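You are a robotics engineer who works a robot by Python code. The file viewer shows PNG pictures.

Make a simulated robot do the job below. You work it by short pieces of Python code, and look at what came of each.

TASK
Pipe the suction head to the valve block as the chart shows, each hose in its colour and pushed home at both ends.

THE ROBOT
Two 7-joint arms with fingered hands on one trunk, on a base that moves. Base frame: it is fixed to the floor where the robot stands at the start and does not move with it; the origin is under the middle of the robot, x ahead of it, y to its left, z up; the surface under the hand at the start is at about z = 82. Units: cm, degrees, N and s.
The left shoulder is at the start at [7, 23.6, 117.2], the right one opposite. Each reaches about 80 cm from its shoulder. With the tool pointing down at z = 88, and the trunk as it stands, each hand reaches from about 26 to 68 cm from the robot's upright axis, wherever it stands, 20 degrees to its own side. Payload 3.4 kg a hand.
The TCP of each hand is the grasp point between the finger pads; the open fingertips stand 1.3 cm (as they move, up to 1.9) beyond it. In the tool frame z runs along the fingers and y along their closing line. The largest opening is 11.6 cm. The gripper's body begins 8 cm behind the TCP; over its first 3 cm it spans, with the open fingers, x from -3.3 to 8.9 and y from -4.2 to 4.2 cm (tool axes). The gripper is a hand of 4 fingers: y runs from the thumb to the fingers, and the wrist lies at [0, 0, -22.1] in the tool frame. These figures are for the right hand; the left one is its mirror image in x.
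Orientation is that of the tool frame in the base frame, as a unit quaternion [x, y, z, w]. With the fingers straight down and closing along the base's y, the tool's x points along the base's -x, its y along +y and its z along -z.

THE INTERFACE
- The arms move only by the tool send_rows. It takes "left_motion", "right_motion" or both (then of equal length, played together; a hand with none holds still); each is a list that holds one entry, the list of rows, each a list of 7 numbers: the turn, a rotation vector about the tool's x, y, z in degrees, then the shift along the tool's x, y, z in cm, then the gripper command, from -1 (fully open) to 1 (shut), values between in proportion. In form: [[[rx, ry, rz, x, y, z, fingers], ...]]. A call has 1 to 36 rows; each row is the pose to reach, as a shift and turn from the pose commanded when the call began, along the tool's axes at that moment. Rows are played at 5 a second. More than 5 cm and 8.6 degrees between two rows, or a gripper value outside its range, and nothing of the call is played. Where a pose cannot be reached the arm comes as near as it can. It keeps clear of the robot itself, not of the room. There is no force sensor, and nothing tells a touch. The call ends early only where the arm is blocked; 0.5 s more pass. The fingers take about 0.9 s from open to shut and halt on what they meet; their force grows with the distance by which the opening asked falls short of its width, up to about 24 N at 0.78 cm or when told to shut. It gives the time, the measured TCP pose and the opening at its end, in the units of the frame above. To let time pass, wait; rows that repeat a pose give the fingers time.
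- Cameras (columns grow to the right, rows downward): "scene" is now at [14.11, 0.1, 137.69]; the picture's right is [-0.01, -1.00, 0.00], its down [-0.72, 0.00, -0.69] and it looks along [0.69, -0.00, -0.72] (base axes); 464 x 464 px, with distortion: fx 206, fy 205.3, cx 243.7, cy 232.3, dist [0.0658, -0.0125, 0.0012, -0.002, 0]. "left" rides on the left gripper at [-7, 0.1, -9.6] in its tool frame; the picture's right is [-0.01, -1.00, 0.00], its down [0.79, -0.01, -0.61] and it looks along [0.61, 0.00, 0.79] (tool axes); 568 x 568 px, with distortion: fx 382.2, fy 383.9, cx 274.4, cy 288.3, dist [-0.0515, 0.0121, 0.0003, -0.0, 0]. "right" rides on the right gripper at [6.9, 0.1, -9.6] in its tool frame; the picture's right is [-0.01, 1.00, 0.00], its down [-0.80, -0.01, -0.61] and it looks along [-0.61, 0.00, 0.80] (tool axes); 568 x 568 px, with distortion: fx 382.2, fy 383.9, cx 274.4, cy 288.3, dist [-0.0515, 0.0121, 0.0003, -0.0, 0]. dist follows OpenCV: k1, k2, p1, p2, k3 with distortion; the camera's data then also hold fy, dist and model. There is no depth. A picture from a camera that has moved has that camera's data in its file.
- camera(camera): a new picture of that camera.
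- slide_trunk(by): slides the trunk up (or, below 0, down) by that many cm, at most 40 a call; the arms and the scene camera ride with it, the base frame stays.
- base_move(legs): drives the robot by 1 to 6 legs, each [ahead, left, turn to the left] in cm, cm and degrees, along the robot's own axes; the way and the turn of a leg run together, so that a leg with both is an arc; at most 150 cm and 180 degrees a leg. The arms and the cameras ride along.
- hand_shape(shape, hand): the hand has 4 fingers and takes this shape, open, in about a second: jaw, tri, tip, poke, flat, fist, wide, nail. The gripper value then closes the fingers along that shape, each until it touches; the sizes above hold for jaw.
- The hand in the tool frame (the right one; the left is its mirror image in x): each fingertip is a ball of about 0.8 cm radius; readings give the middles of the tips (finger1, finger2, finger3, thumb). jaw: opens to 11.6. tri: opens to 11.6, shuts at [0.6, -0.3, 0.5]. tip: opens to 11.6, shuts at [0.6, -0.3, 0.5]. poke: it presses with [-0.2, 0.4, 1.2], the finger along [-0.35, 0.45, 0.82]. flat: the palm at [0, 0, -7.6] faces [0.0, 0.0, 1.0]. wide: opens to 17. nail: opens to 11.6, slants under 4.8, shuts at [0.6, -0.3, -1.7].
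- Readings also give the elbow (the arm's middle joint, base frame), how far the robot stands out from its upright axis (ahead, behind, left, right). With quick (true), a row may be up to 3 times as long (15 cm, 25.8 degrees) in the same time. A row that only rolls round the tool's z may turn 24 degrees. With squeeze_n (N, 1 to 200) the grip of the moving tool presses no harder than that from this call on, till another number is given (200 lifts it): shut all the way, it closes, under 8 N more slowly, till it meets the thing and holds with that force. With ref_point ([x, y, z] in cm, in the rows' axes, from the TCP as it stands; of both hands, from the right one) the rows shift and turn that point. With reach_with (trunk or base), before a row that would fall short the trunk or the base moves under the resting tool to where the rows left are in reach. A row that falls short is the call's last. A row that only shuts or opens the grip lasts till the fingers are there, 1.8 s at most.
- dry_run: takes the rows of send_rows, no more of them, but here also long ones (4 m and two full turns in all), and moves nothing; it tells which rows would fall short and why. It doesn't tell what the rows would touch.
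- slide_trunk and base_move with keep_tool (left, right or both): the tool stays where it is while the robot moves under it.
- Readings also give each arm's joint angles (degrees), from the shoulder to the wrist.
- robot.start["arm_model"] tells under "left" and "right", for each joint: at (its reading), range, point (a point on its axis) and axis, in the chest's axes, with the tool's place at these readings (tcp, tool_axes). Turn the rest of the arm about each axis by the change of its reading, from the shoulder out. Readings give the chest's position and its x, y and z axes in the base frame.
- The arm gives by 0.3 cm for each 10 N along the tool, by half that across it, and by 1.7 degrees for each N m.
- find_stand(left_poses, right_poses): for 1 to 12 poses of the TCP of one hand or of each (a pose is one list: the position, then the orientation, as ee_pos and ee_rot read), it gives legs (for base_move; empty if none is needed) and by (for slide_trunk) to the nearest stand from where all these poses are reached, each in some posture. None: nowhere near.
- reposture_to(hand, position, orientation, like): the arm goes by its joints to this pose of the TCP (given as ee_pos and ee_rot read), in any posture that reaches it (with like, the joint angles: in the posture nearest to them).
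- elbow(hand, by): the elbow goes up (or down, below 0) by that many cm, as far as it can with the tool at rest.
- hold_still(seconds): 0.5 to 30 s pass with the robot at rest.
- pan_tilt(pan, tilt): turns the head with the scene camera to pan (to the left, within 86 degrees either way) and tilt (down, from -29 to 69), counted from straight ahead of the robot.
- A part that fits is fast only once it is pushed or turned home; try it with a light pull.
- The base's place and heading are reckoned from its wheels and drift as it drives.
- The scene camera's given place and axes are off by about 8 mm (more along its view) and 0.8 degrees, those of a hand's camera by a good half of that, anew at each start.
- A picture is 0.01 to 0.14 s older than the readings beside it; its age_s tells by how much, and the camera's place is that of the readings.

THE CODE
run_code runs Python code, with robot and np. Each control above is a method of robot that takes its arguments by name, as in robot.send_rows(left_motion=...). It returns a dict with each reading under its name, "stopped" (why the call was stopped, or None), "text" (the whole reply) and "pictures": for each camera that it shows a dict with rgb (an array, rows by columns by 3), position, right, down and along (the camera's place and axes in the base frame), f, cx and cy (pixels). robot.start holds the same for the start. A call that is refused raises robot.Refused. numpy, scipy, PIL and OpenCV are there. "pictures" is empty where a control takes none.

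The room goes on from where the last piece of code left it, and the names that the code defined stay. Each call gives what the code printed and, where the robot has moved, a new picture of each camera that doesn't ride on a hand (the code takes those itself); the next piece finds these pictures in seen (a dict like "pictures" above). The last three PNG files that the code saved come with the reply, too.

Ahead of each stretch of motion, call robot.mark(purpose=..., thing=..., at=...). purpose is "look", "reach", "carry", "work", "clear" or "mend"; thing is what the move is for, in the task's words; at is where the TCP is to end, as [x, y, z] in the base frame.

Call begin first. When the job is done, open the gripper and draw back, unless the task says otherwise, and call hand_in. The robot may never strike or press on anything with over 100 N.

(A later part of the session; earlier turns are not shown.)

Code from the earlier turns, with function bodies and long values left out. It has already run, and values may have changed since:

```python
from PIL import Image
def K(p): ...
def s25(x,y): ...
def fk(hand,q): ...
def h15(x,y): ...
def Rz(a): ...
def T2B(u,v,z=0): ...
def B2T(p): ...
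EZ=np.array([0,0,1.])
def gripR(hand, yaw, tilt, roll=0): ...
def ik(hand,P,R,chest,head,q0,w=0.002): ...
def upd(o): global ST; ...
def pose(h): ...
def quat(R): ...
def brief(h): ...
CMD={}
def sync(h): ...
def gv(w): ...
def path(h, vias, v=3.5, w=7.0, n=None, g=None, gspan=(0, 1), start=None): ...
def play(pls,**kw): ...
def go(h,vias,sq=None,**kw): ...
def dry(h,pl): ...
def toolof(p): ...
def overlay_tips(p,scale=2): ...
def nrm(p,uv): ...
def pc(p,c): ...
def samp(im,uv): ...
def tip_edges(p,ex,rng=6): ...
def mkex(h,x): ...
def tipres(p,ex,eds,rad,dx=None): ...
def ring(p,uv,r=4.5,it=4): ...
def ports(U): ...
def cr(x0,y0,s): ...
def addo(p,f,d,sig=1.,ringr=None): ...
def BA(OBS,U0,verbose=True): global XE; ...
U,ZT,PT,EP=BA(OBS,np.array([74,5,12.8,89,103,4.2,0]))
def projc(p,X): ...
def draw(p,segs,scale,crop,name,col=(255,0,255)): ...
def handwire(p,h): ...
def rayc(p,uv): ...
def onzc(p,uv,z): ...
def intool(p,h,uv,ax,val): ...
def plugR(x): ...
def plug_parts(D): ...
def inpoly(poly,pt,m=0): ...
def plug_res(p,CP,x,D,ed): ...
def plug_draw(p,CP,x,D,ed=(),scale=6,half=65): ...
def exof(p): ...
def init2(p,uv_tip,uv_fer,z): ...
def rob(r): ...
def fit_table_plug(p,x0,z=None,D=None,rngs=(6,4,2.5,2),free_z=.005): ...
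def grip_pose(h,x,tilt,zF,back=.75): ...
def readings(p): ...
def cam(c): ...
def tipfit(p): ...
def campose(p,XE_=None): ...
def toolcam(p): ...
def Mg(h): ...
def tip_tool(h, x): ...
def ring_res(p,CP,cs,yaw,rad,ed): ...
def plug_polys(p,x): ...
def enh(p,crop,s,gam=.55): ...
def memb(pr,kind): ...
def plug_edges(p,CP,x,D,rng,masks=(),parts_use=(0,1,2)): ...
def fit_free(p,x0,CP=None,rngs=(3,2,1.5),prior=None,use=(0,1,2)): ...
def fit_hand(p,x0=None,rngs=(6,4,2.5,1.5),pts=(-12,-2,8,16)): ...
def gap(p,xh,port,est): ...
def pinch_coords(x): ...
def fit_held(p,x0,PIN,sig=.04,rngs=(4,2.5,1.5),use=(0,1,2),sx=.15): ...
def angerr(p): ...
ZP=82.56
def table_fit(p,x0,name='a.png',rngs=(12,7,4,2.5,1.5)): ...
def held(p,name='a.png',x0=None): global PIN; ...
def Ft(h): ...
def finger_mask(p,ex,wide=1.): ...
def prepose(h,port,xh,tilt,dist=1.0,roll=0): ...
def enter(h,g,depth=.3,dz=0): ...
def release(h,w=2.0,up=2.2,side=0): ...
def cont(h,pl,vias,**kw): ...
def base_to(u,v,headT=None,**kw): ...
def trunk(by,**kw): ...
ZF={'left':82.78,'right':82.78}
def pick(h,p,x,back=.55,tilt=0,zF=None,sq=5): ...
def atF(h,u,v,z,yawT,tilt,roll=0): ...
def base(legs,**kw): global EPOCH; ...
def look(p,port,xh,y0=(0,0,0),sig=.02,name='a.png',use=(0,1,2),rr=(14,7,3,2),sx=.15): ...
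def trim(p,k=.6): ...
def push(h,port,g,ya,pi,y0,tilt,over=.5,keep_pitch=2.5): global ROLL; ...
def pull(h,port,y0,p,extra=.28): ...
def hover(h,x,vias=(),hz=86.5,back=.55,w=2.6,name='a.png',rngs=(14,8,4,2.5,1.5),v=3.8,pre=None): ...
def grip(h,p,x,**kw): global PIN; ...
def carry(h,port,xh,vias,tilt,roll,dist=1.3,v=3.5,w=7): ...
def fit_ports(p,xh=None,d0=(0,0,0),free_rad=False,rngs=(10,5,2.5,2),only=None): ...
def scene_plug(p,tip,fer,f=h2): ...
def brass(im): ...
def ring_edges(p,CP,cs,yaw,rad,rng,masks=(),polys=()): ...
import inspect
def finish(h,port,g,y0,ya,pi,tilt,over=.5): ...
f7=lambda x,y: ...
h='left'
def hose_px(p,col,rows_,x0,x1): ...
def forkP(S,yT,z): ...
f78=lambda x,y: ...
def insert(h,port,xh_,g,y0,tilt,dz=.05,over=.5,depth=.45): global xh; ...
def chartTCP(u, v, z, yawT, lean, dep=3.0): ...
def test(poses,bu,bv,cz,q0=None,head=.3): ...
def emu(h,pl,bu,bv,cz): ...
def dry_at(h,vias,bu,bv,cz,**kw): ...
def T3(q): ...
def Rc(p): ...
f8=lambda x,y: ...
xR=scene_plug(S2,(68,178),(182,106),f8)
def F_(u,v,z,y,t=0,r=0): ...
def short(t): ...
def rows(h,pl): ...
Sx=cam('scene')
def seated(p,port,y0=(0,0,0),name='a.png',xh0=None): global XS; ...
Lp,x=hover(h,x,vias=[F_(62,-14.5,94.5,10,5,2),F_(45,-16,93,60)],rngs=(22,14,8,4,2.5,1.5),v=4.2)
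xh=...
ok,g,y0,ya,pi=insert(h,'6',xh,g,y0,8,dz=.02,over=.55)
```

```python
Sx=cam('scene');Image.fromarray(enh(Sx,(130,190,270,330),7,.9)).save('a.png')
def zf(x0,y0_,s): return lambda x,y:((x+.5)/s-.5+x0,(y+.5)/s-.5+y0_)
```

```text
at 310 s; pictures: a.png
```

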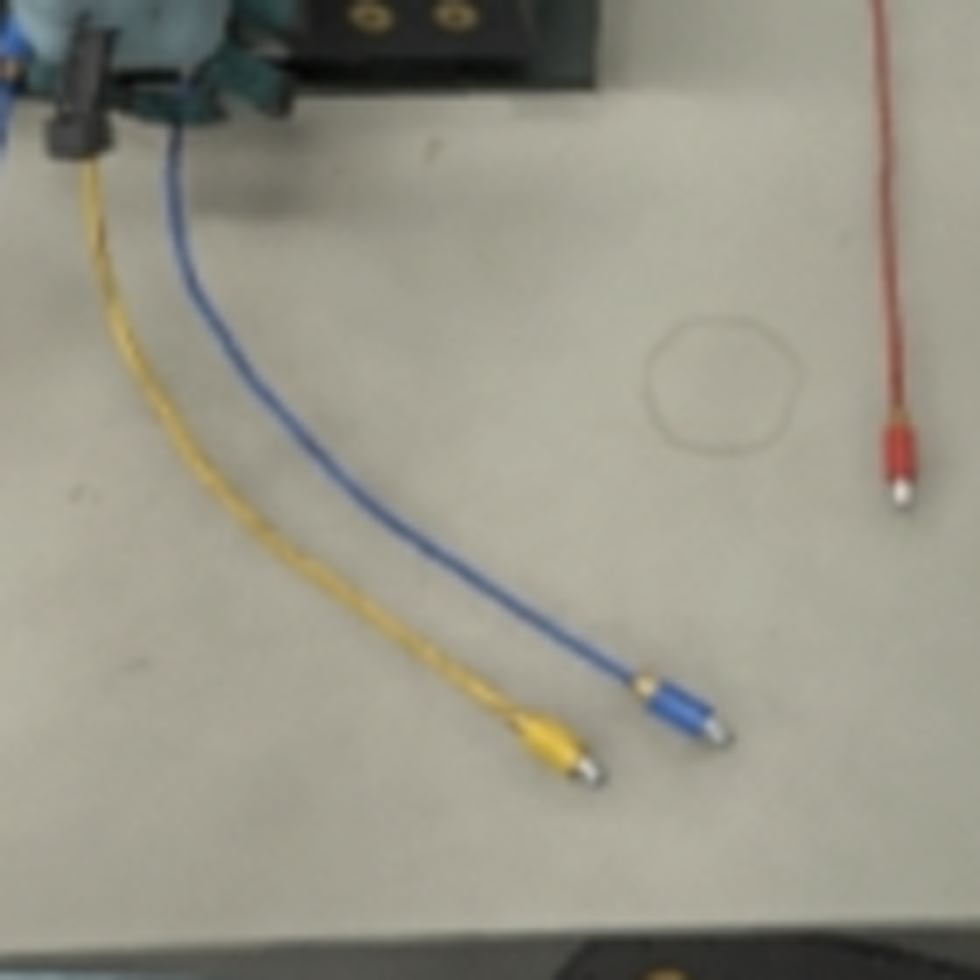

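```python
x=scene_plug(Sx,(727,740),(632,678),zf(130,190,7));x[:3]+=T2B(-.5,0,0)
robot.mark(purpose='clear',thing='blue plug in valve 6',at=(CMD[h][0]+EZ*2.2).tolist())
play({h:release(h,side=-.25)})
robot.mark(purpose='reach',thing='free plug of the blue hose from valve 6',at=grip_pose(h,x,0,ZF[h],.55)[0].tolist())
Lp,x=hover(h,x,vias=[F_(62,-19,94,-12,5,2),F_(49,-30,93,-68)],rngs=(22,14,8,4,2.5,1.5),v=4.2)
```

```text
scene plug [ 39.02 -40.36  82.56] yawT -123 len 5.0
left T [ 39.56 -38.14  85.  ] q [  52.   46. -104.  126.   43.  -75. -111.] w 2.49 elbowT [ 44.  -9. 117.] chest [22.13, -40.3, 130.05] base [21.93, -40.2, -0.2] t 316.0
trim [-0.29  0.06  0.21]
plug T [ 38.44 -40.76  82.56] yawT -121.9 pitch 0.0 roll 1.3 res 0.18 209
at 316 s; pictures: scene, a.png
```

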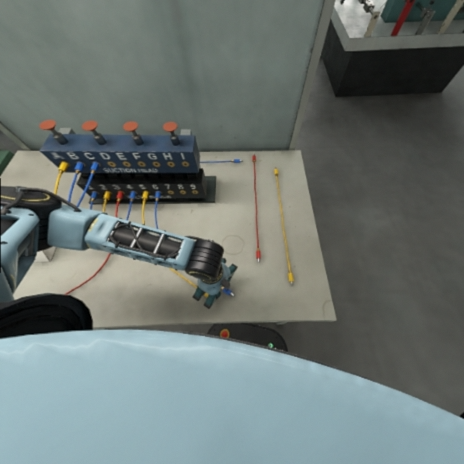

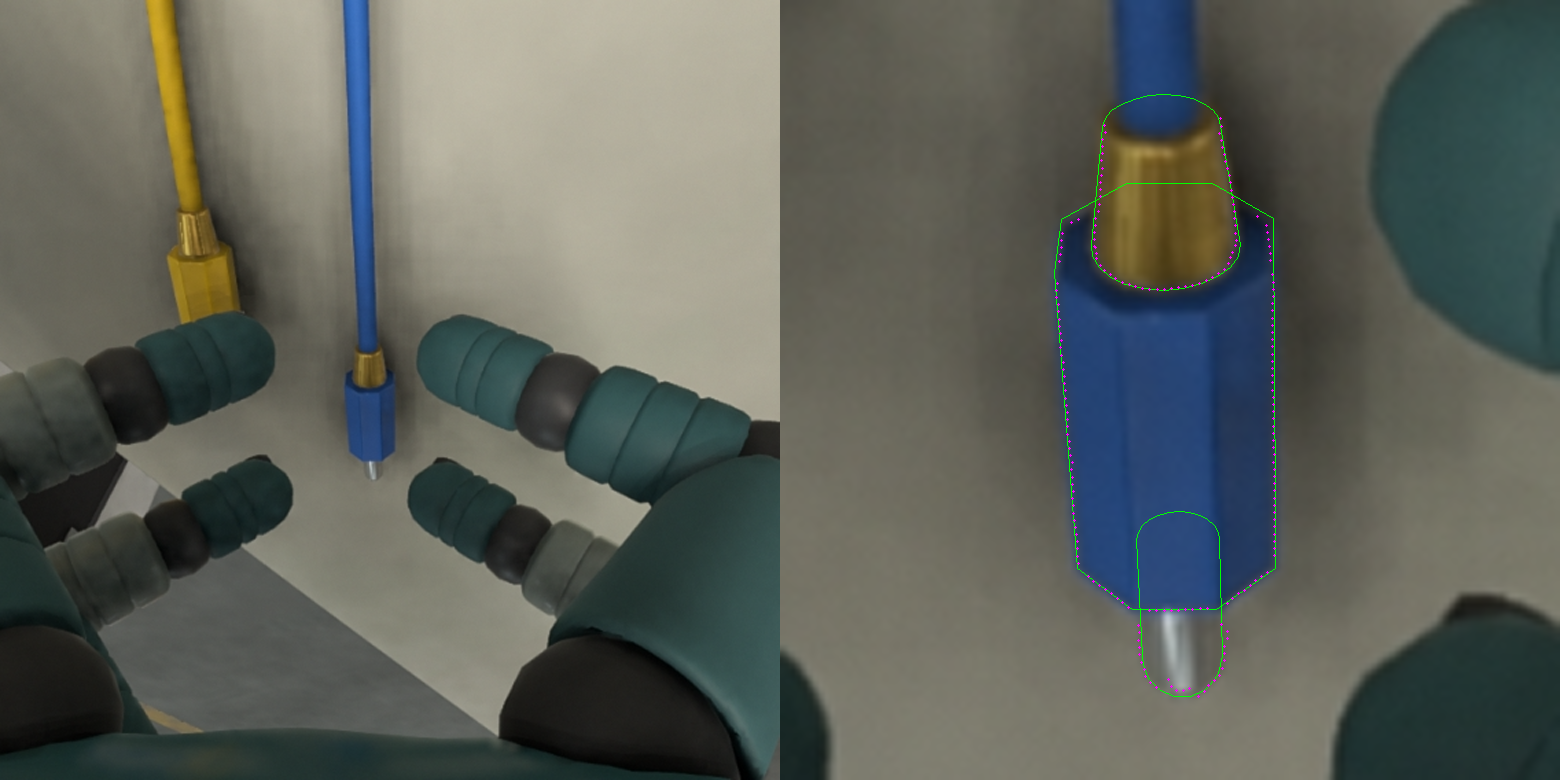

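```python
COL='yellow';x0=init2(Lp,f78(222,375),f78(193,210),ZP);xy=table_fit(Lp,x0,'a.png',(10,6,4,2.5,1.5));COL='blue'
def rel(x,xo):
    d=Rz(x[3])[:,0];n=-Rz(x[3])[:,1];do=Rz(xo[3])[:,0]
    for a in(2.77,1.29,0,-1.29,-3): q=xo[:3]+do*a-x[:3];print(a,'along %.2f  image-left %.2f'%(q@d,q@n))
rel(x,xy)
```

```text
plug T [ 37.03 -35.41  82.56] yawT -125.2 pitch 0.0 roll 1.0 res 0.16 157
2.77 along -1.04  image-left 4.18
1.29 along -2.52  image-left 4.10
0 along -3.80  image-left 4.02
-1.29 along -5.09  image-left 3.94
-3 along -6.80  image-left 3.84
at 316 s; pictures: a.png
```

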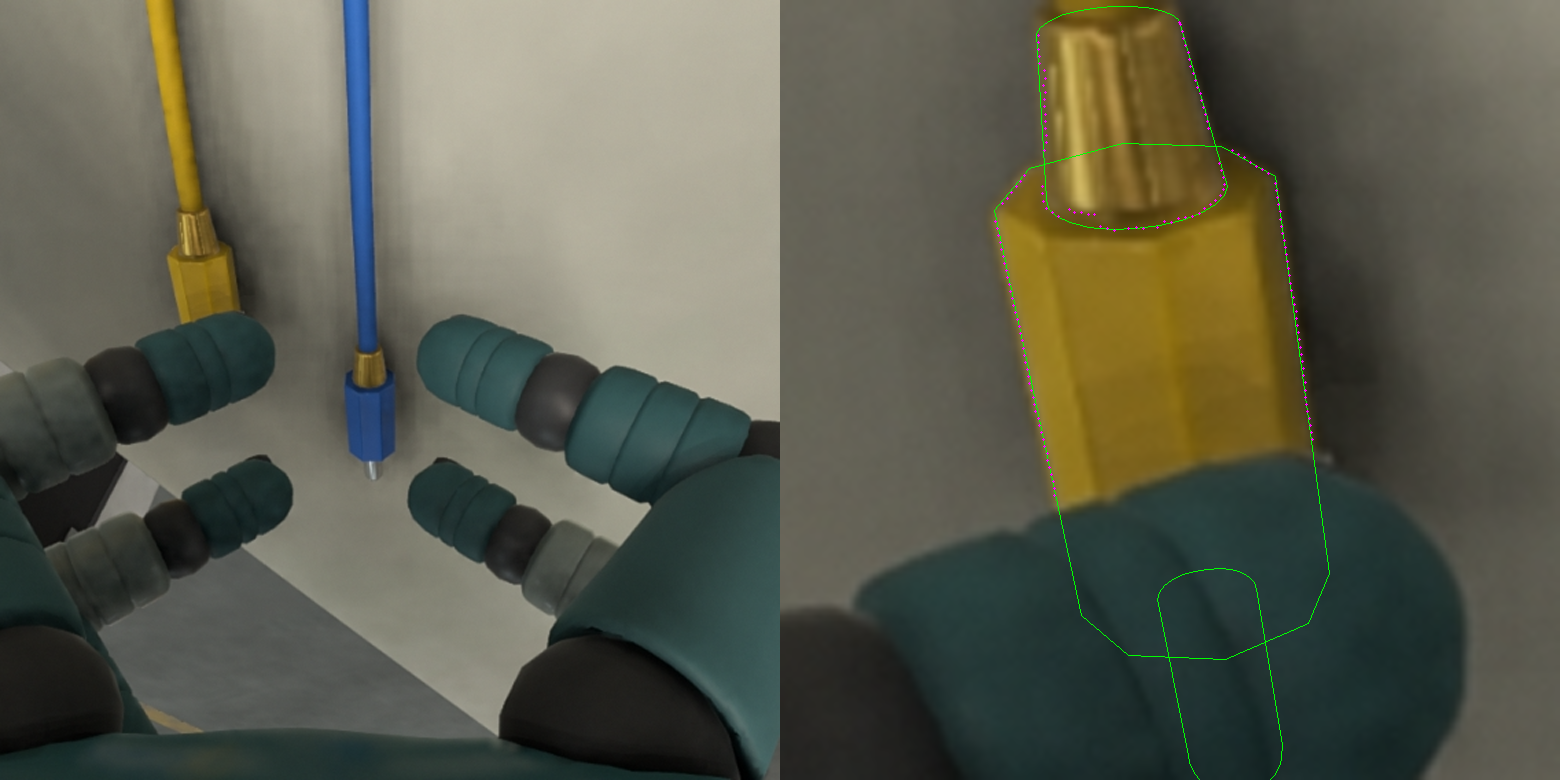

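```python
def pick(h,p,x,back=.55,tilt=0,zF=None,sq=5,w=2.4):
    P,R=grip_pose(h,x,tilt,zF or ZF[h]+.04-np.clip((p['tool'][0]-CMD[h][0])[2],-.2,.2),back=back)
    P[:2]+=(CMD[h][0]-p['tool'][0])[:2]
    pl=path(h,[(P+EZ*1.7,R),(P,R)] if CMD[h][0][2]-P[2]>2.2 else [(P,R)],v=1.6,g=gv(w),gspan=(0,.5))
    play({h:pl+[(P,R,1.)]},squeeze_n=sq)
    return cam(h)
xh=grip(h,Lp,x,w=2.05)
robot.mark(purpose='carry',thing='blue plug to port D',at=prepose(h,'D',xh,2,1.3,4)[0].tolist())
xh,g,y0,est,ya,pi=carry(h,'D',xh,[F_(42,-37,92,-112),F_(50,-27,103,-72),F_(58,-16,107,-28)],2,4,dist=1.4)
```

```text
grip lag [-0.24  0.17  0.17] tips [0.89, 1.32, -1.26, -0.68] free [ 0.75 -0.02 -0.5   2.16  1.12  1.85] held [ 0.63 -0.02 -0.41  2.08  0.45  0.86] 194 0.21
left T [ 66.15  -7.89 100.11] q [ 68.  81. -80.  94.  82. -79. -65.] w 0.15 elbowT [ 37.   1. 128.] chest [21.99, -40.25, 130.28] base [21.93, -40.2, -0.2] t 323.8
[0.89, 1.32, -1.26, -0.63]
plug [ 0.56 -0.01 -0.43  1.93 -0.63  3.68] 0.33 172 pin [-0.56  0.03  0.42] | port [ 72.08  -8.33 101.84] 0.03 91 | GAP [ 1.06 -0.11  0.33] yaw -0.9 pitch 1.5 lag [ 0.34 -0.02 -0.22]
at 324 s; pictures: scene, b.png, a.png
```

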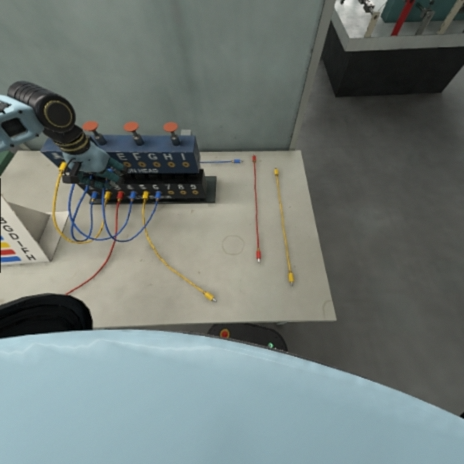

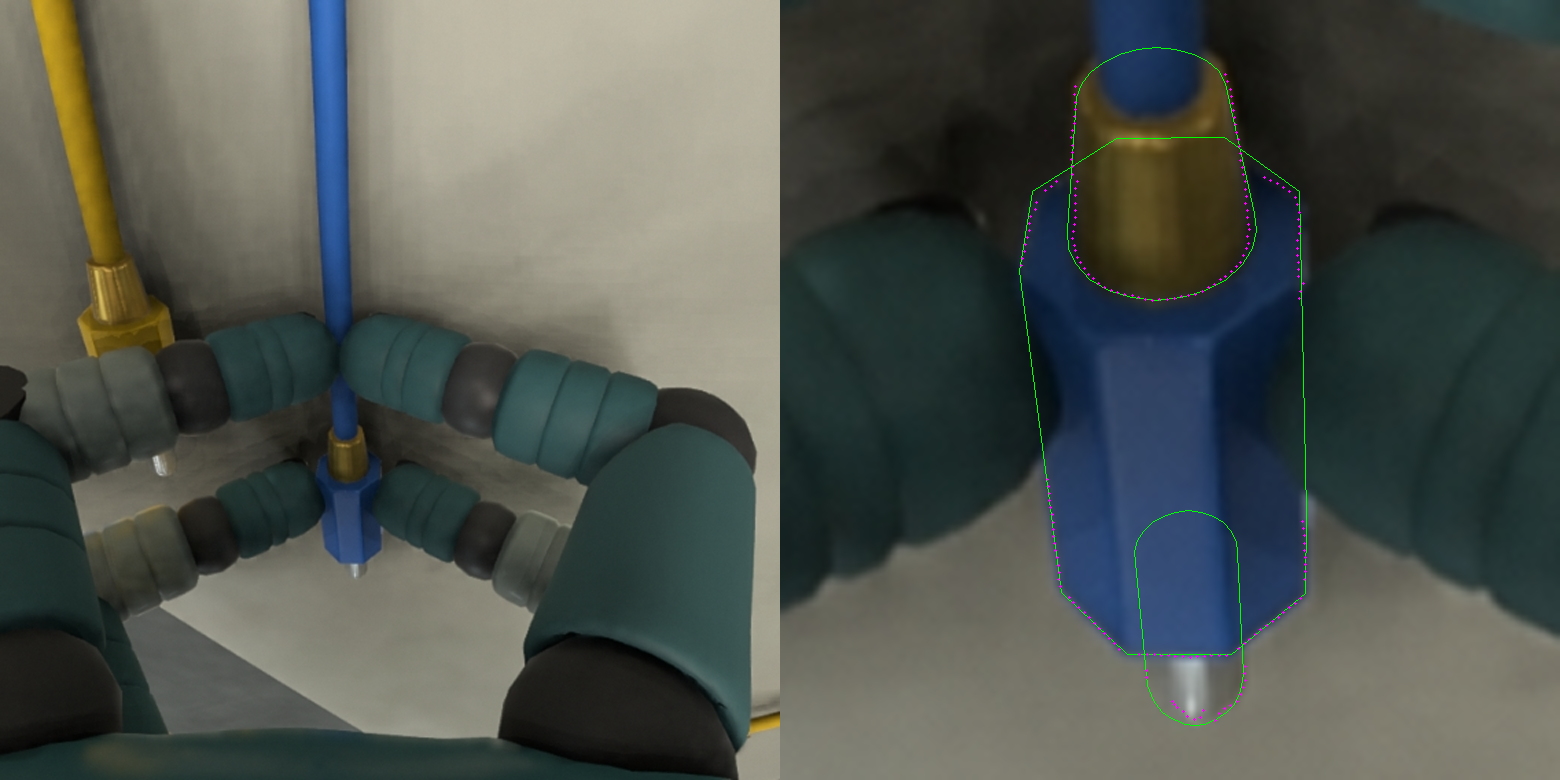

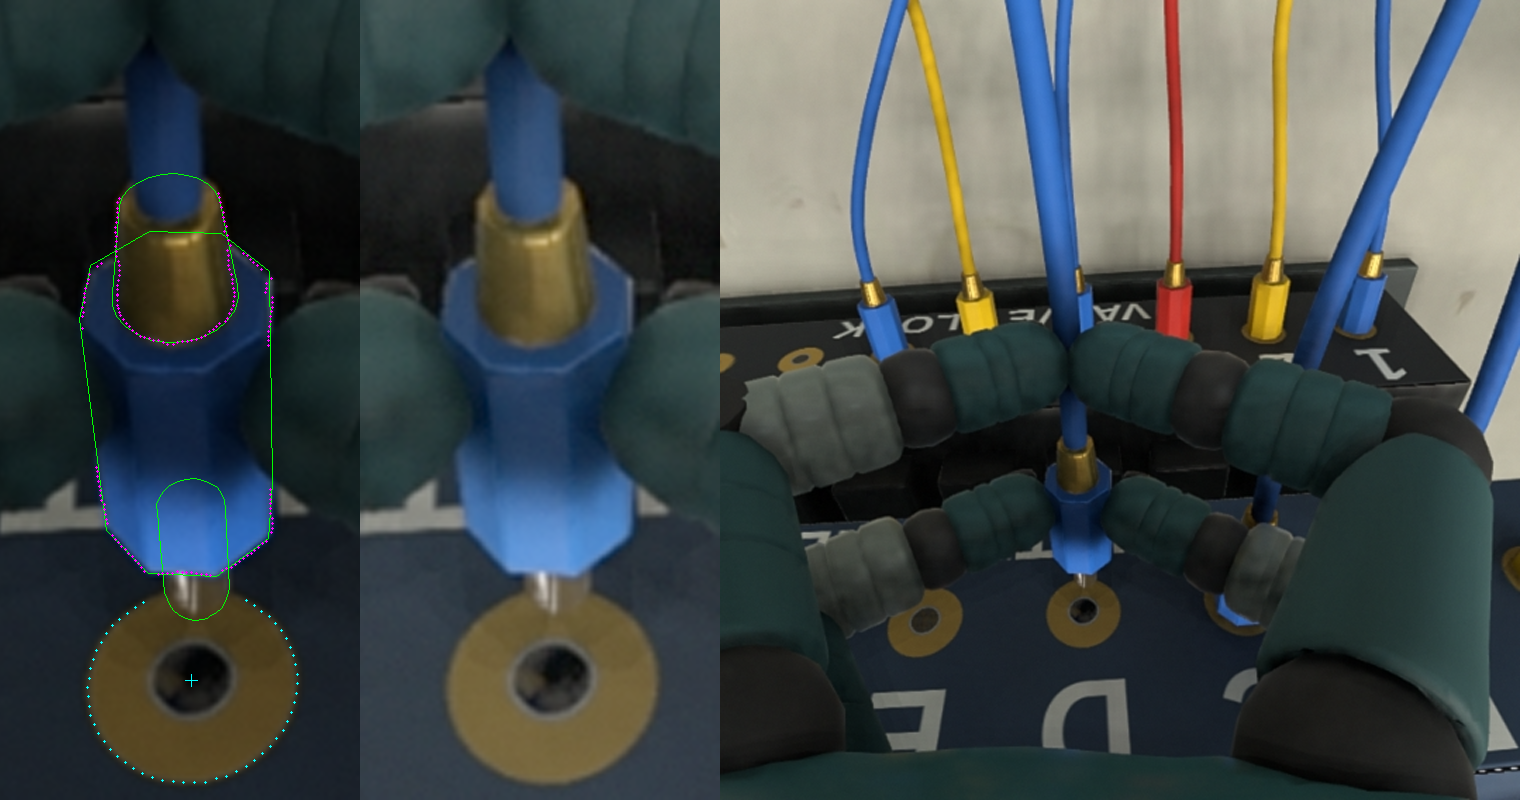

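```python
ok,g,y0,ya,pi=insert(h,'D',xh,g,y0,2,dz=-.02,over=.6)
```

```text
plug [ 0.55 -0.03 -0.41  1.26  0.45  4.82] 0.25 170 pin [-0.55  0.04  0.42] | port [ 72.03  -8.34 101.84] 0.1 93 | GAP [-0.33 -0.01 -0.12] yaw -1.8 pitch 2.7 lag [ 0.04  0.09 -0.07]
DEPTH 1.16 side -0.01 23 plug [ 0.31 -0.06 -0.49  3.02 -1.22 16.32] 148 yaw 0.1 pitch 1.1 lag [-0.61  0.08  0.06]
DEPTH 1.12 side -0.00 28 plug [ 0.42 -0.   -0.46  3.33  0.82 16.06] 153 yaw 0.3 pitch 3.0 lag [ 0.2  -0.06  0.06]
DONE D
at 329 s; pictures: scene, a.png, b.png, c.png
```

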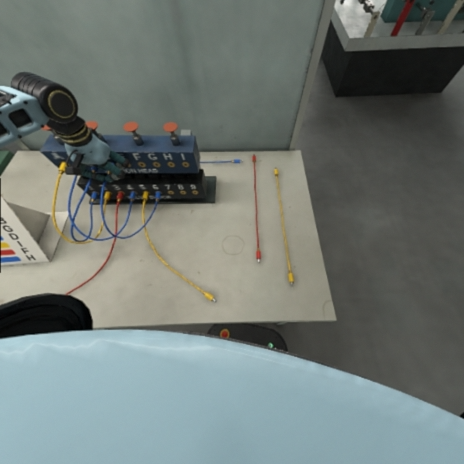

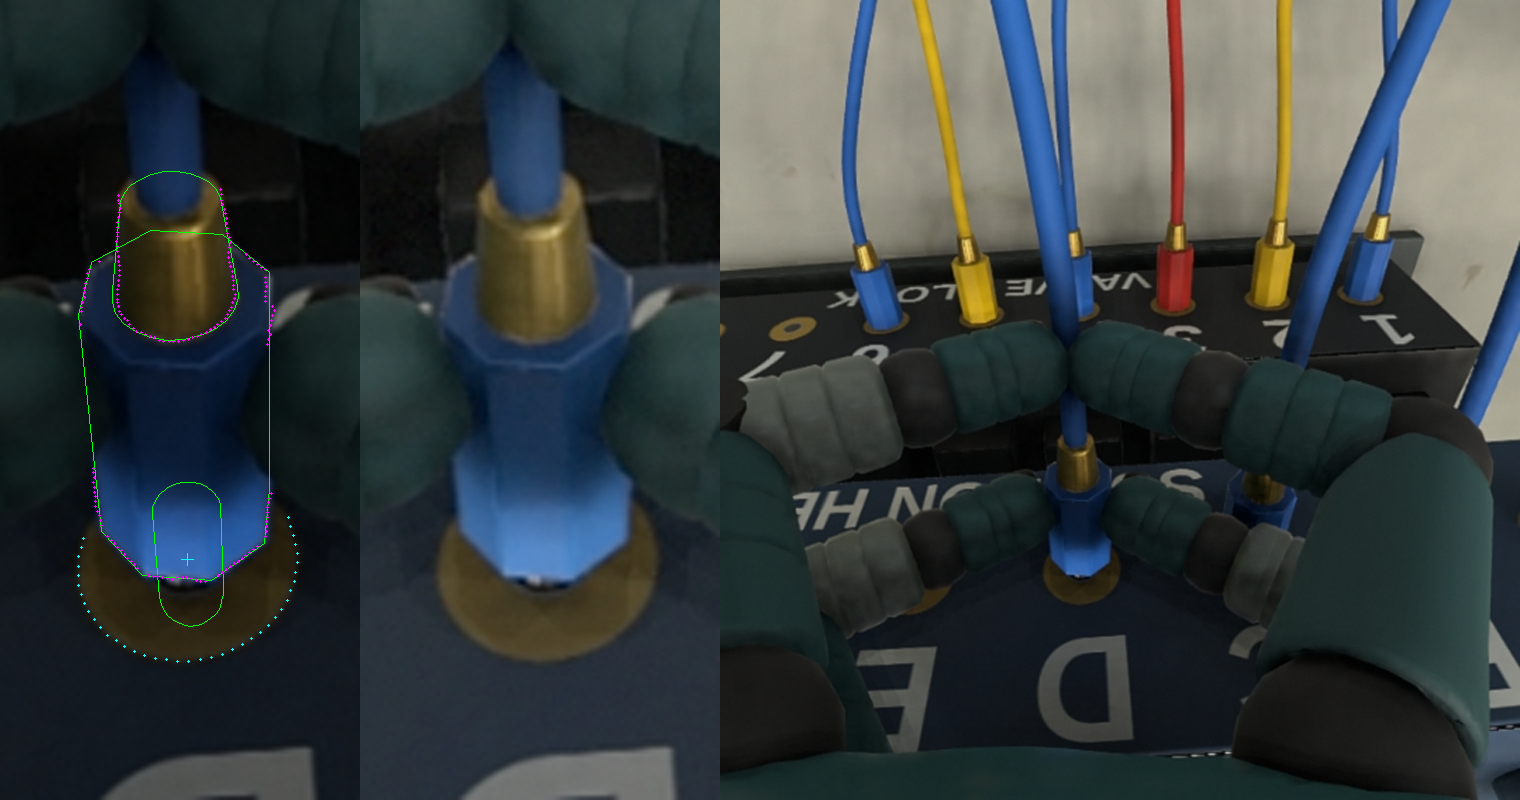

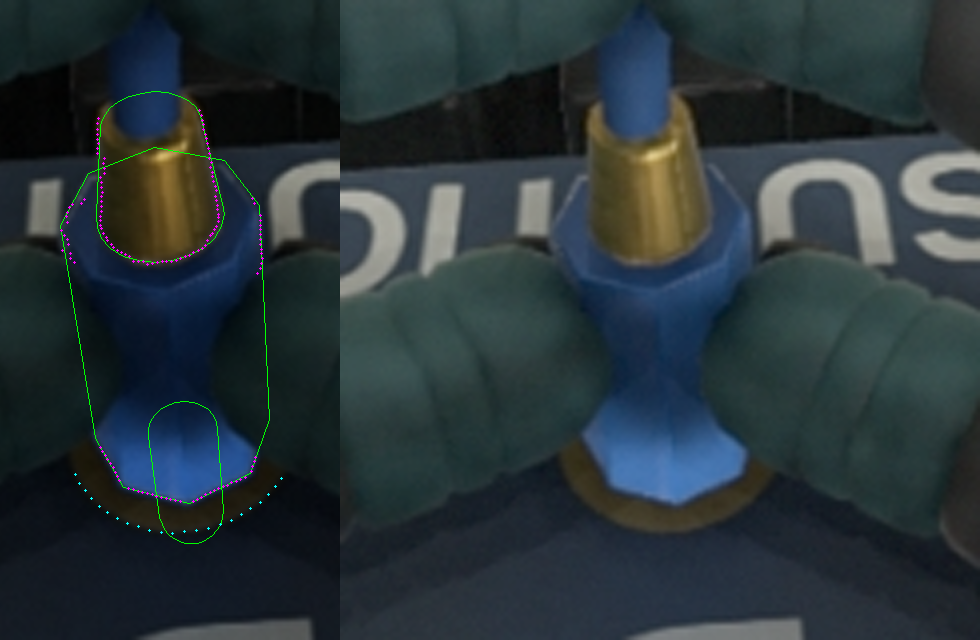

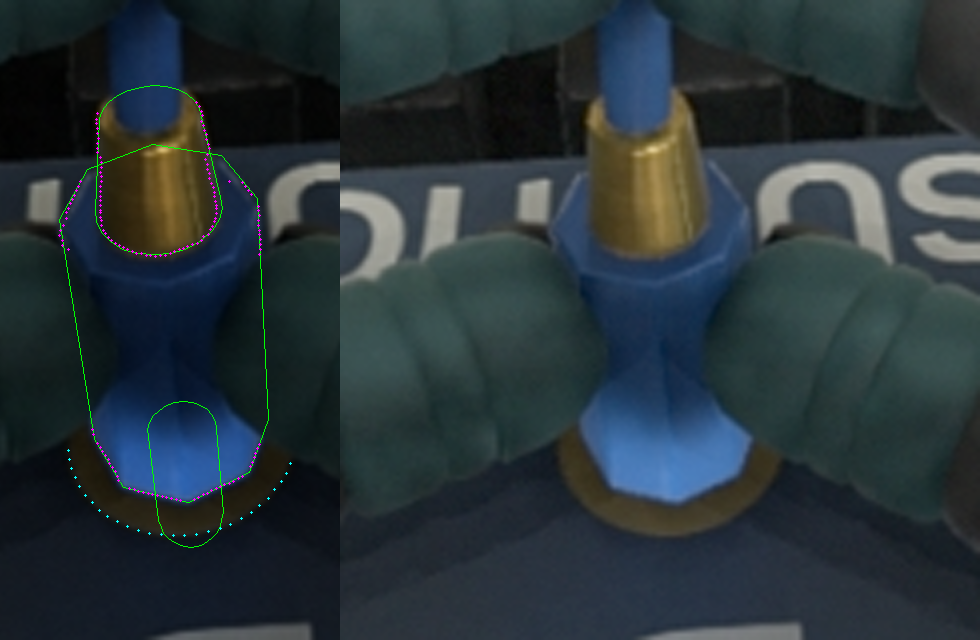

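```python
COL='red';x=xR.copy();x[:3]+=T2B(-.65,-.35,0);x[3]+=3
robot.mark(purpose='clear',thing='blue plug in port D',at=(CMD[h][0]+EZ*2.2).tolist())
play({h:release(h,side=-.25)})
robot.mark(purpose='reach',thing='free plug of the red hose from valve 3',at=grip_pose(h,x,0,ZF[h],.55)[0].tolist())
Lp,x=hover(h,x,vias=[F_(63,-7,107,12,1,2),F_(47,3,103,70),F_(38,10,94,108)],rngs=(22,14,8,4,2.5,1.5),v=4.2)
Sx=cam('scene');Image.fromarray(enh(Sx,(40,150,200,310),6,.9)).save('b.png')
```

```text
left T [36.47 11.98 84.65] q [  76.  118. -131.   94.   96.  -37.   17.] w 2.52 elbowT [ 19.   4. 131.] chest [21.93, -40.24, 130.22] base [21.93, -40.2, -0.2] t 334.7
trim [ 0.4   0.19 -0.18]
plug T [34.61 13.75 82.56] yawT 122.5 pitch 0.0 roll 0.1 res 0.10 220
at 335 s; pictures: scene, a.png, b.png
```

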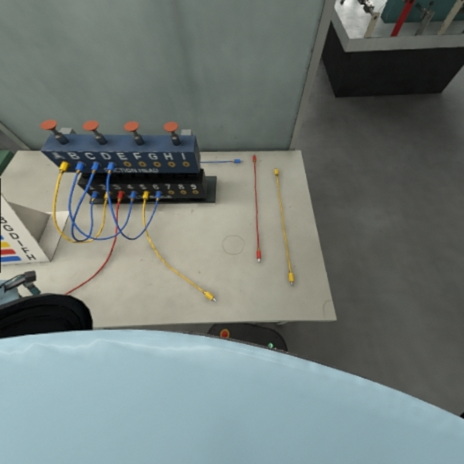

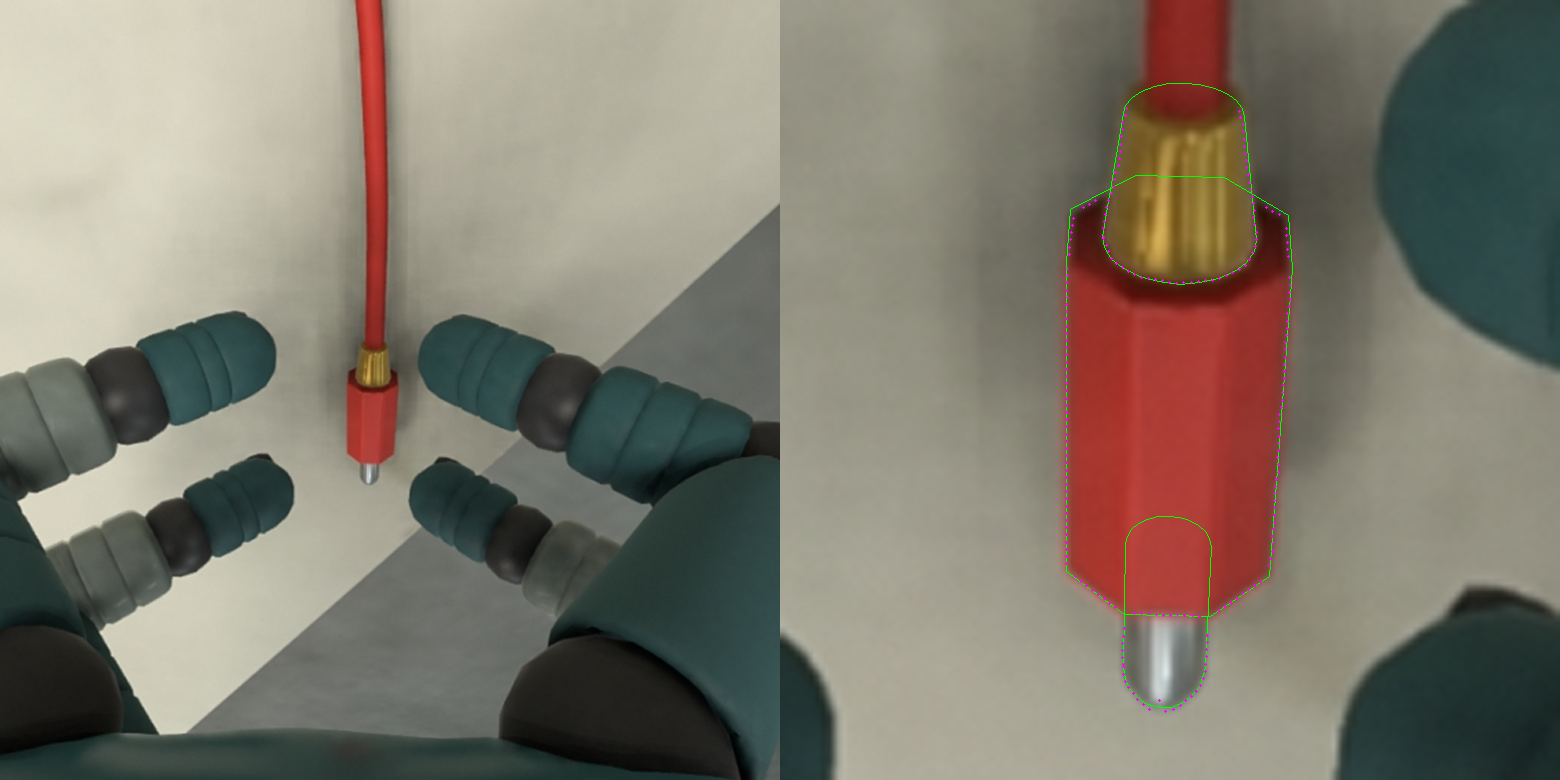

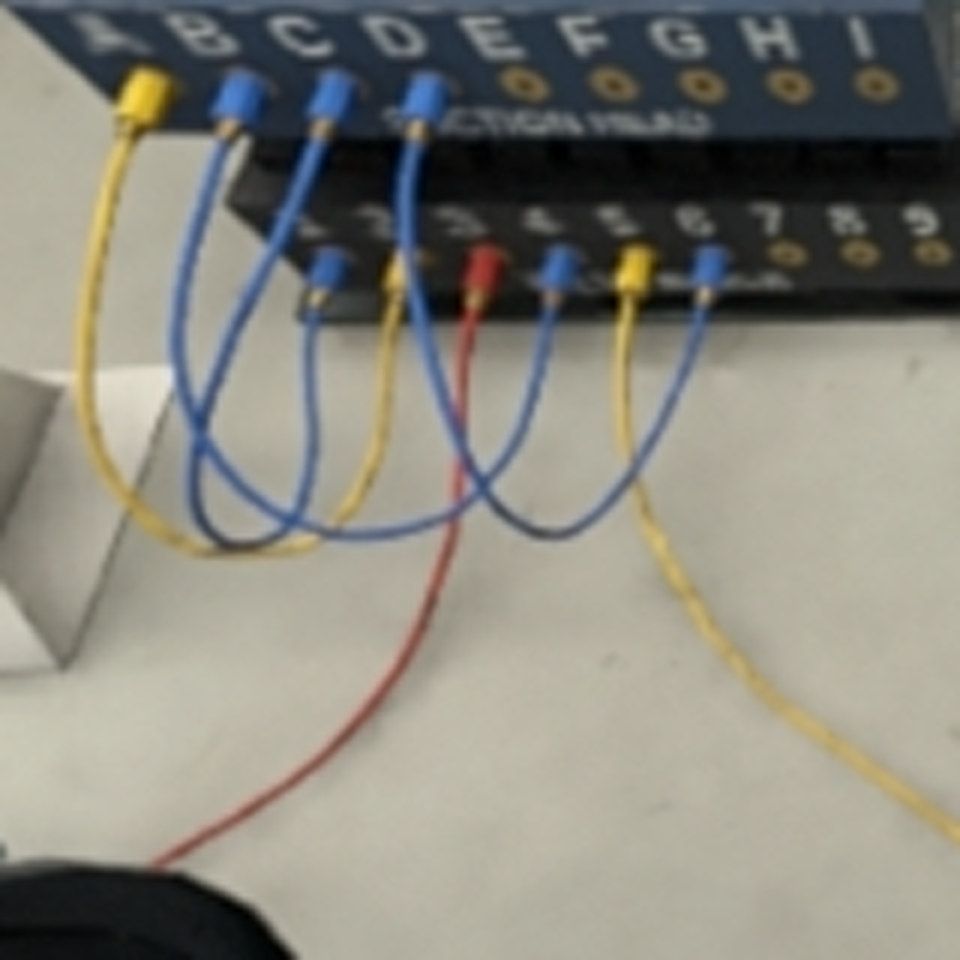

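```python
xh=grip(h,Lp,x)
robot.mark(purpose='carry',thing='red plug to port E',at=prepose(h,'E',xh,2,1.3,4)[0].tolist())
xh,g,y0,est,ya,pi=carry(h,'E',xh,[F_(35.5,5,88,134),F_(40,1,95,126),F_(46,-2.5,103,96),F_(55,-8,108,48)],2,4,dist=1.5)
Sx=cam('scene');Image.fromarray(enh(Sx,(40,150,200,310),6,.9)).save('c.png')
```

```text
grip lag [-0.01  0.19  0.02] tips [0.96, 1.33, -1.35, -0.89] free [ 0.44 -0.03 -0.32  1.5   1.44 -0.78] held [ 0.52 -0.04 -0.39  1.54  1.89 -1.35] 209 0.16
left T [ 65.55 -12.22 100.34] q [ 69.  78. -79.  99.  80. -81. -58.] w 0.3 elbowT [ 38.   1. 128.] chest [22.13, -40.23, 130.28] base [21.93, -40.2, -0.2] t 343.5
[0.87, 1.27, -1.35, -0.69]
plug [ 0.52 -0.05 -0.37  0.85  1.5  -0.09] 0.24 182 pin [-0.51  0.06  0.38] | port [ 72.13 -12.56 101.81] 0.03 95 | GAP [ 1.6  -0.04 -0.03] yaw -1.6 pitch 3.3 lag [-0.2  -0.03  0.1 ]
at 343 s; pictures: scene, b.png, a.png, c.png
```

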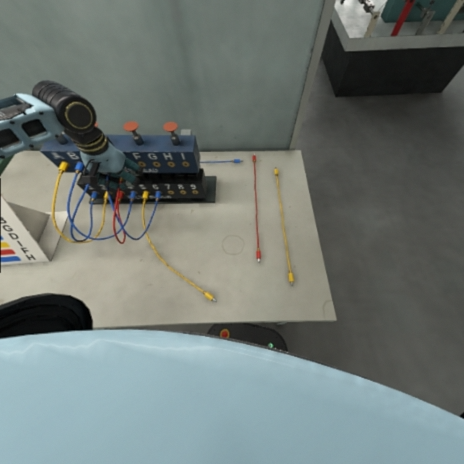

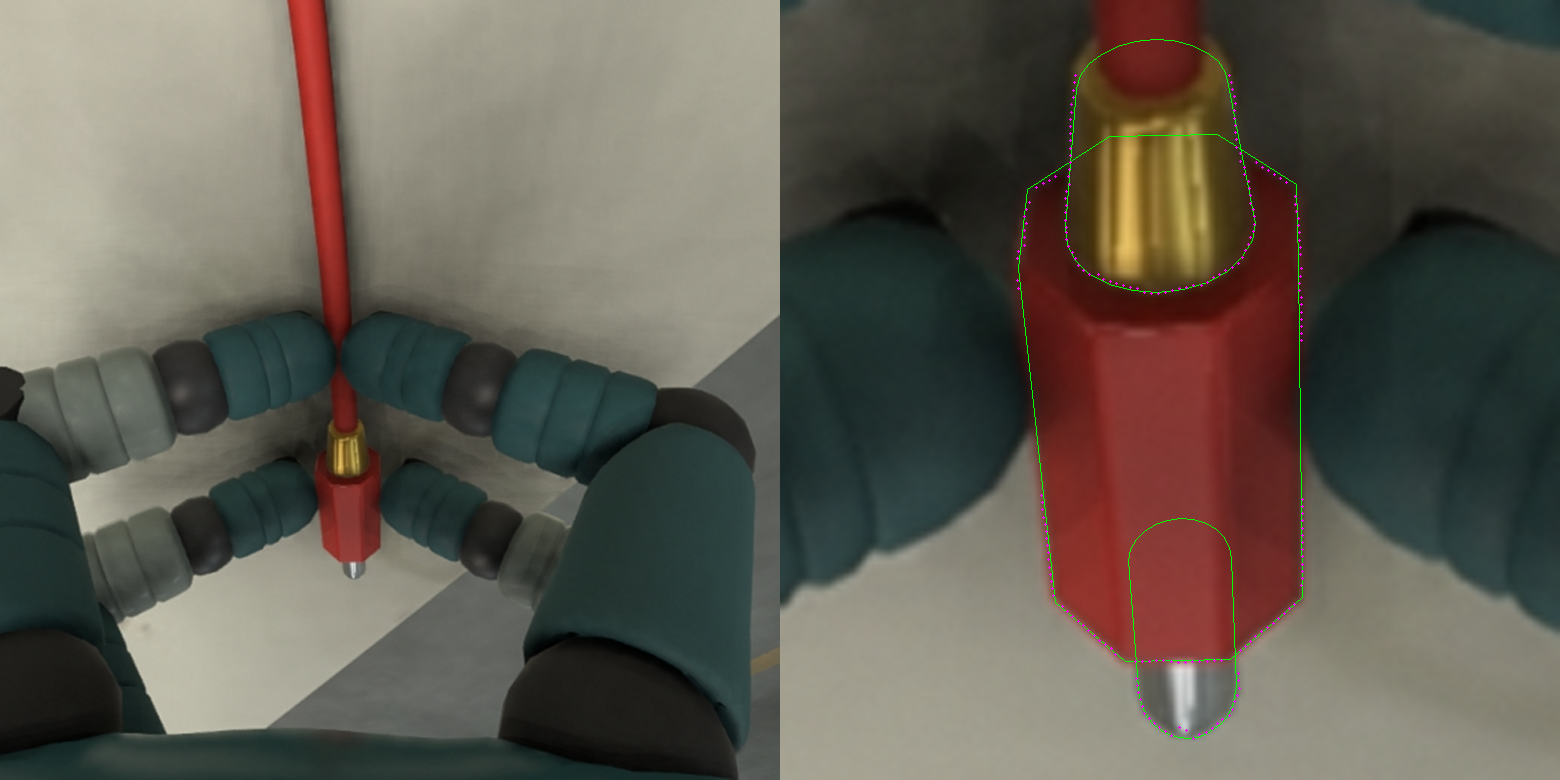

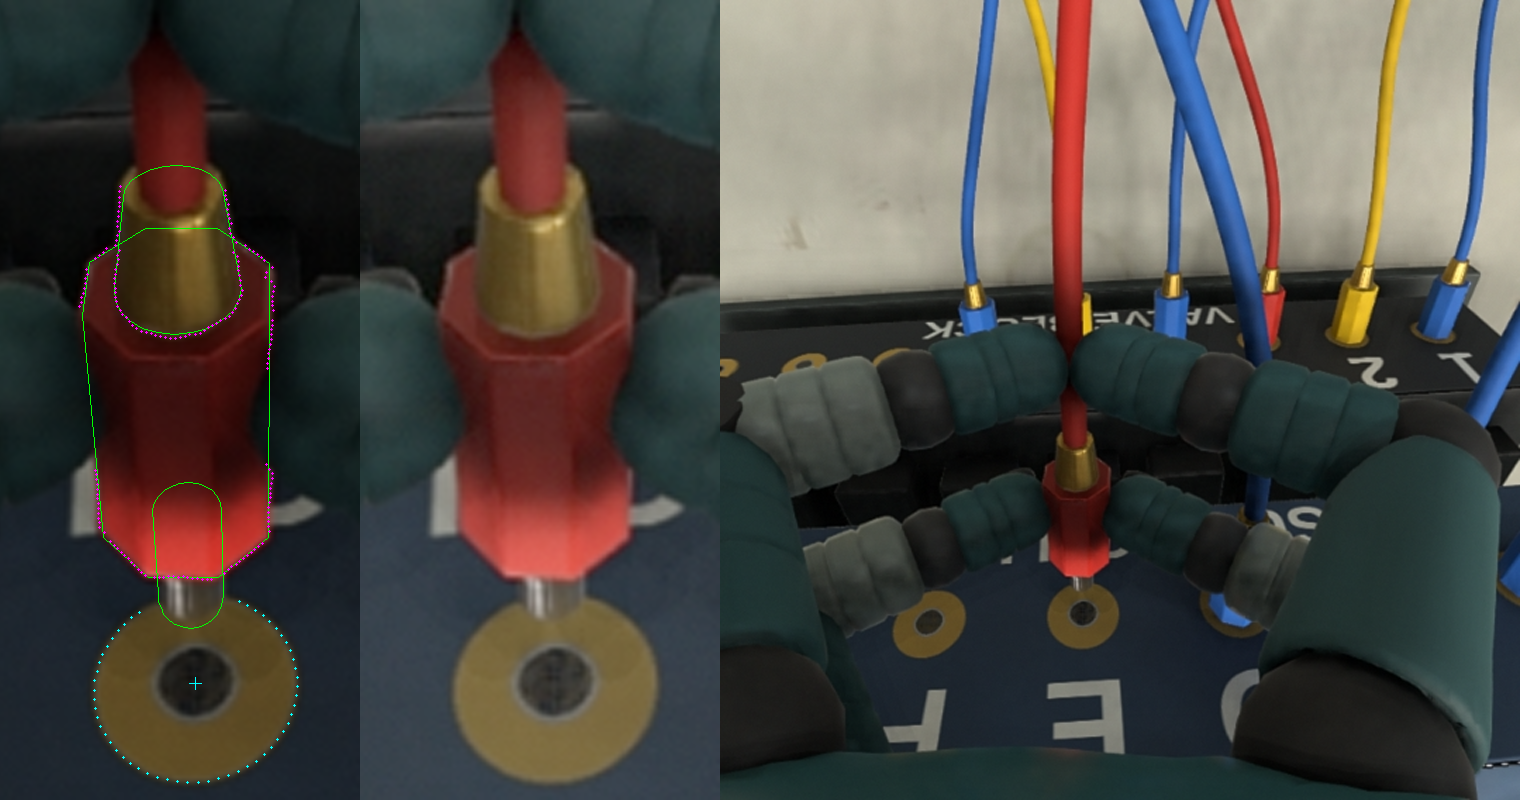

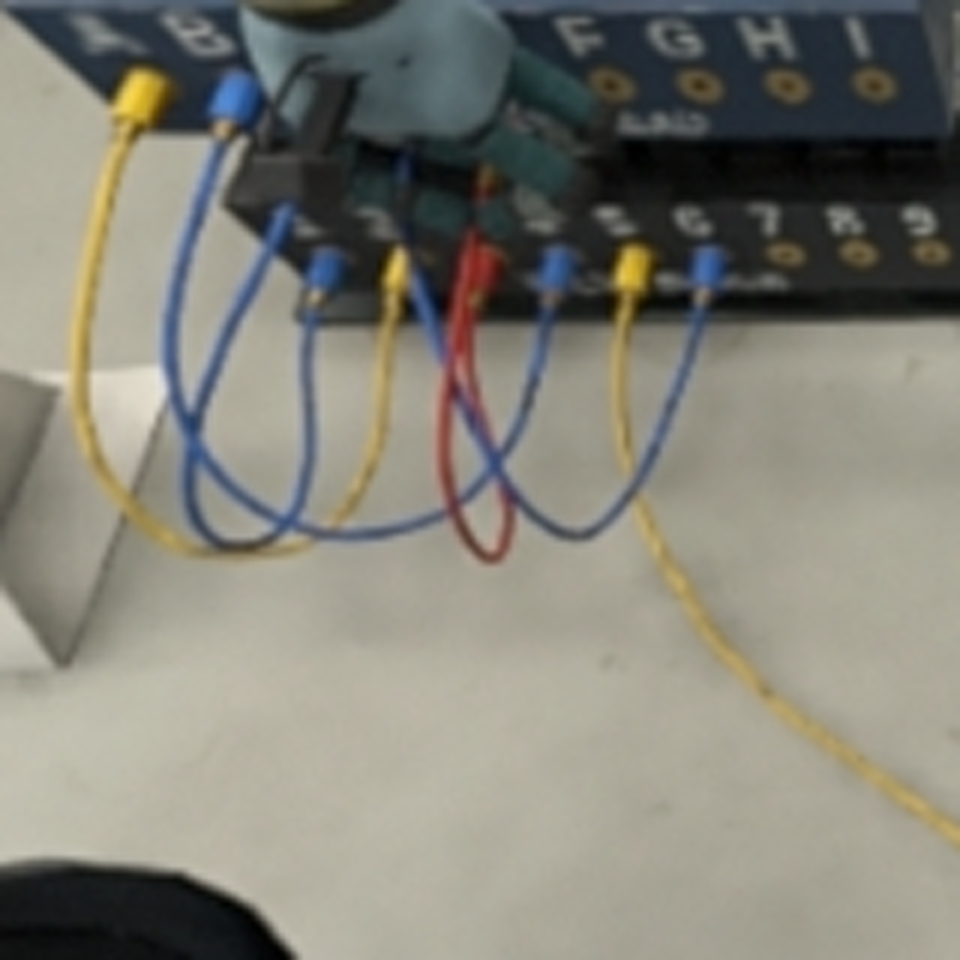

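```python
ok,g,y0,ya,pi=insert(h,'E',xh,g,y0,2,dz=-.02,over=.6)
```

```text
plug [ 0.5  -0.04 -0.36  1.48  2.25 -0.66] 0.33 176 pin [-0.49  0.06  0.38] | port [ 72.04 -12.56 101.79] 0.11 172 | GAP [-0.18 -0.   -0.05] yaw -1.0 pitch 4.1 lag [-0.36 -0.03  0.01]
DEPTH 1.21 side -0.00 32 plug [ 0.44 -0.06 -0.35  2.16 -0.12  3.15] 160 yaw -0.2 pitch 2.2 lag [-0.79  0.01  0.08]
DEPTH 1.21 side -0.00 33 plug [ 0.55 -0.05 -0.36  2.22 -0.09  3.47] 159 yaw -0.1 pitch 2.1 lag [-0.01 -0.    0.04]
DONE E
at 348 s; pictures: scene, a.png, b.png, c.png
```

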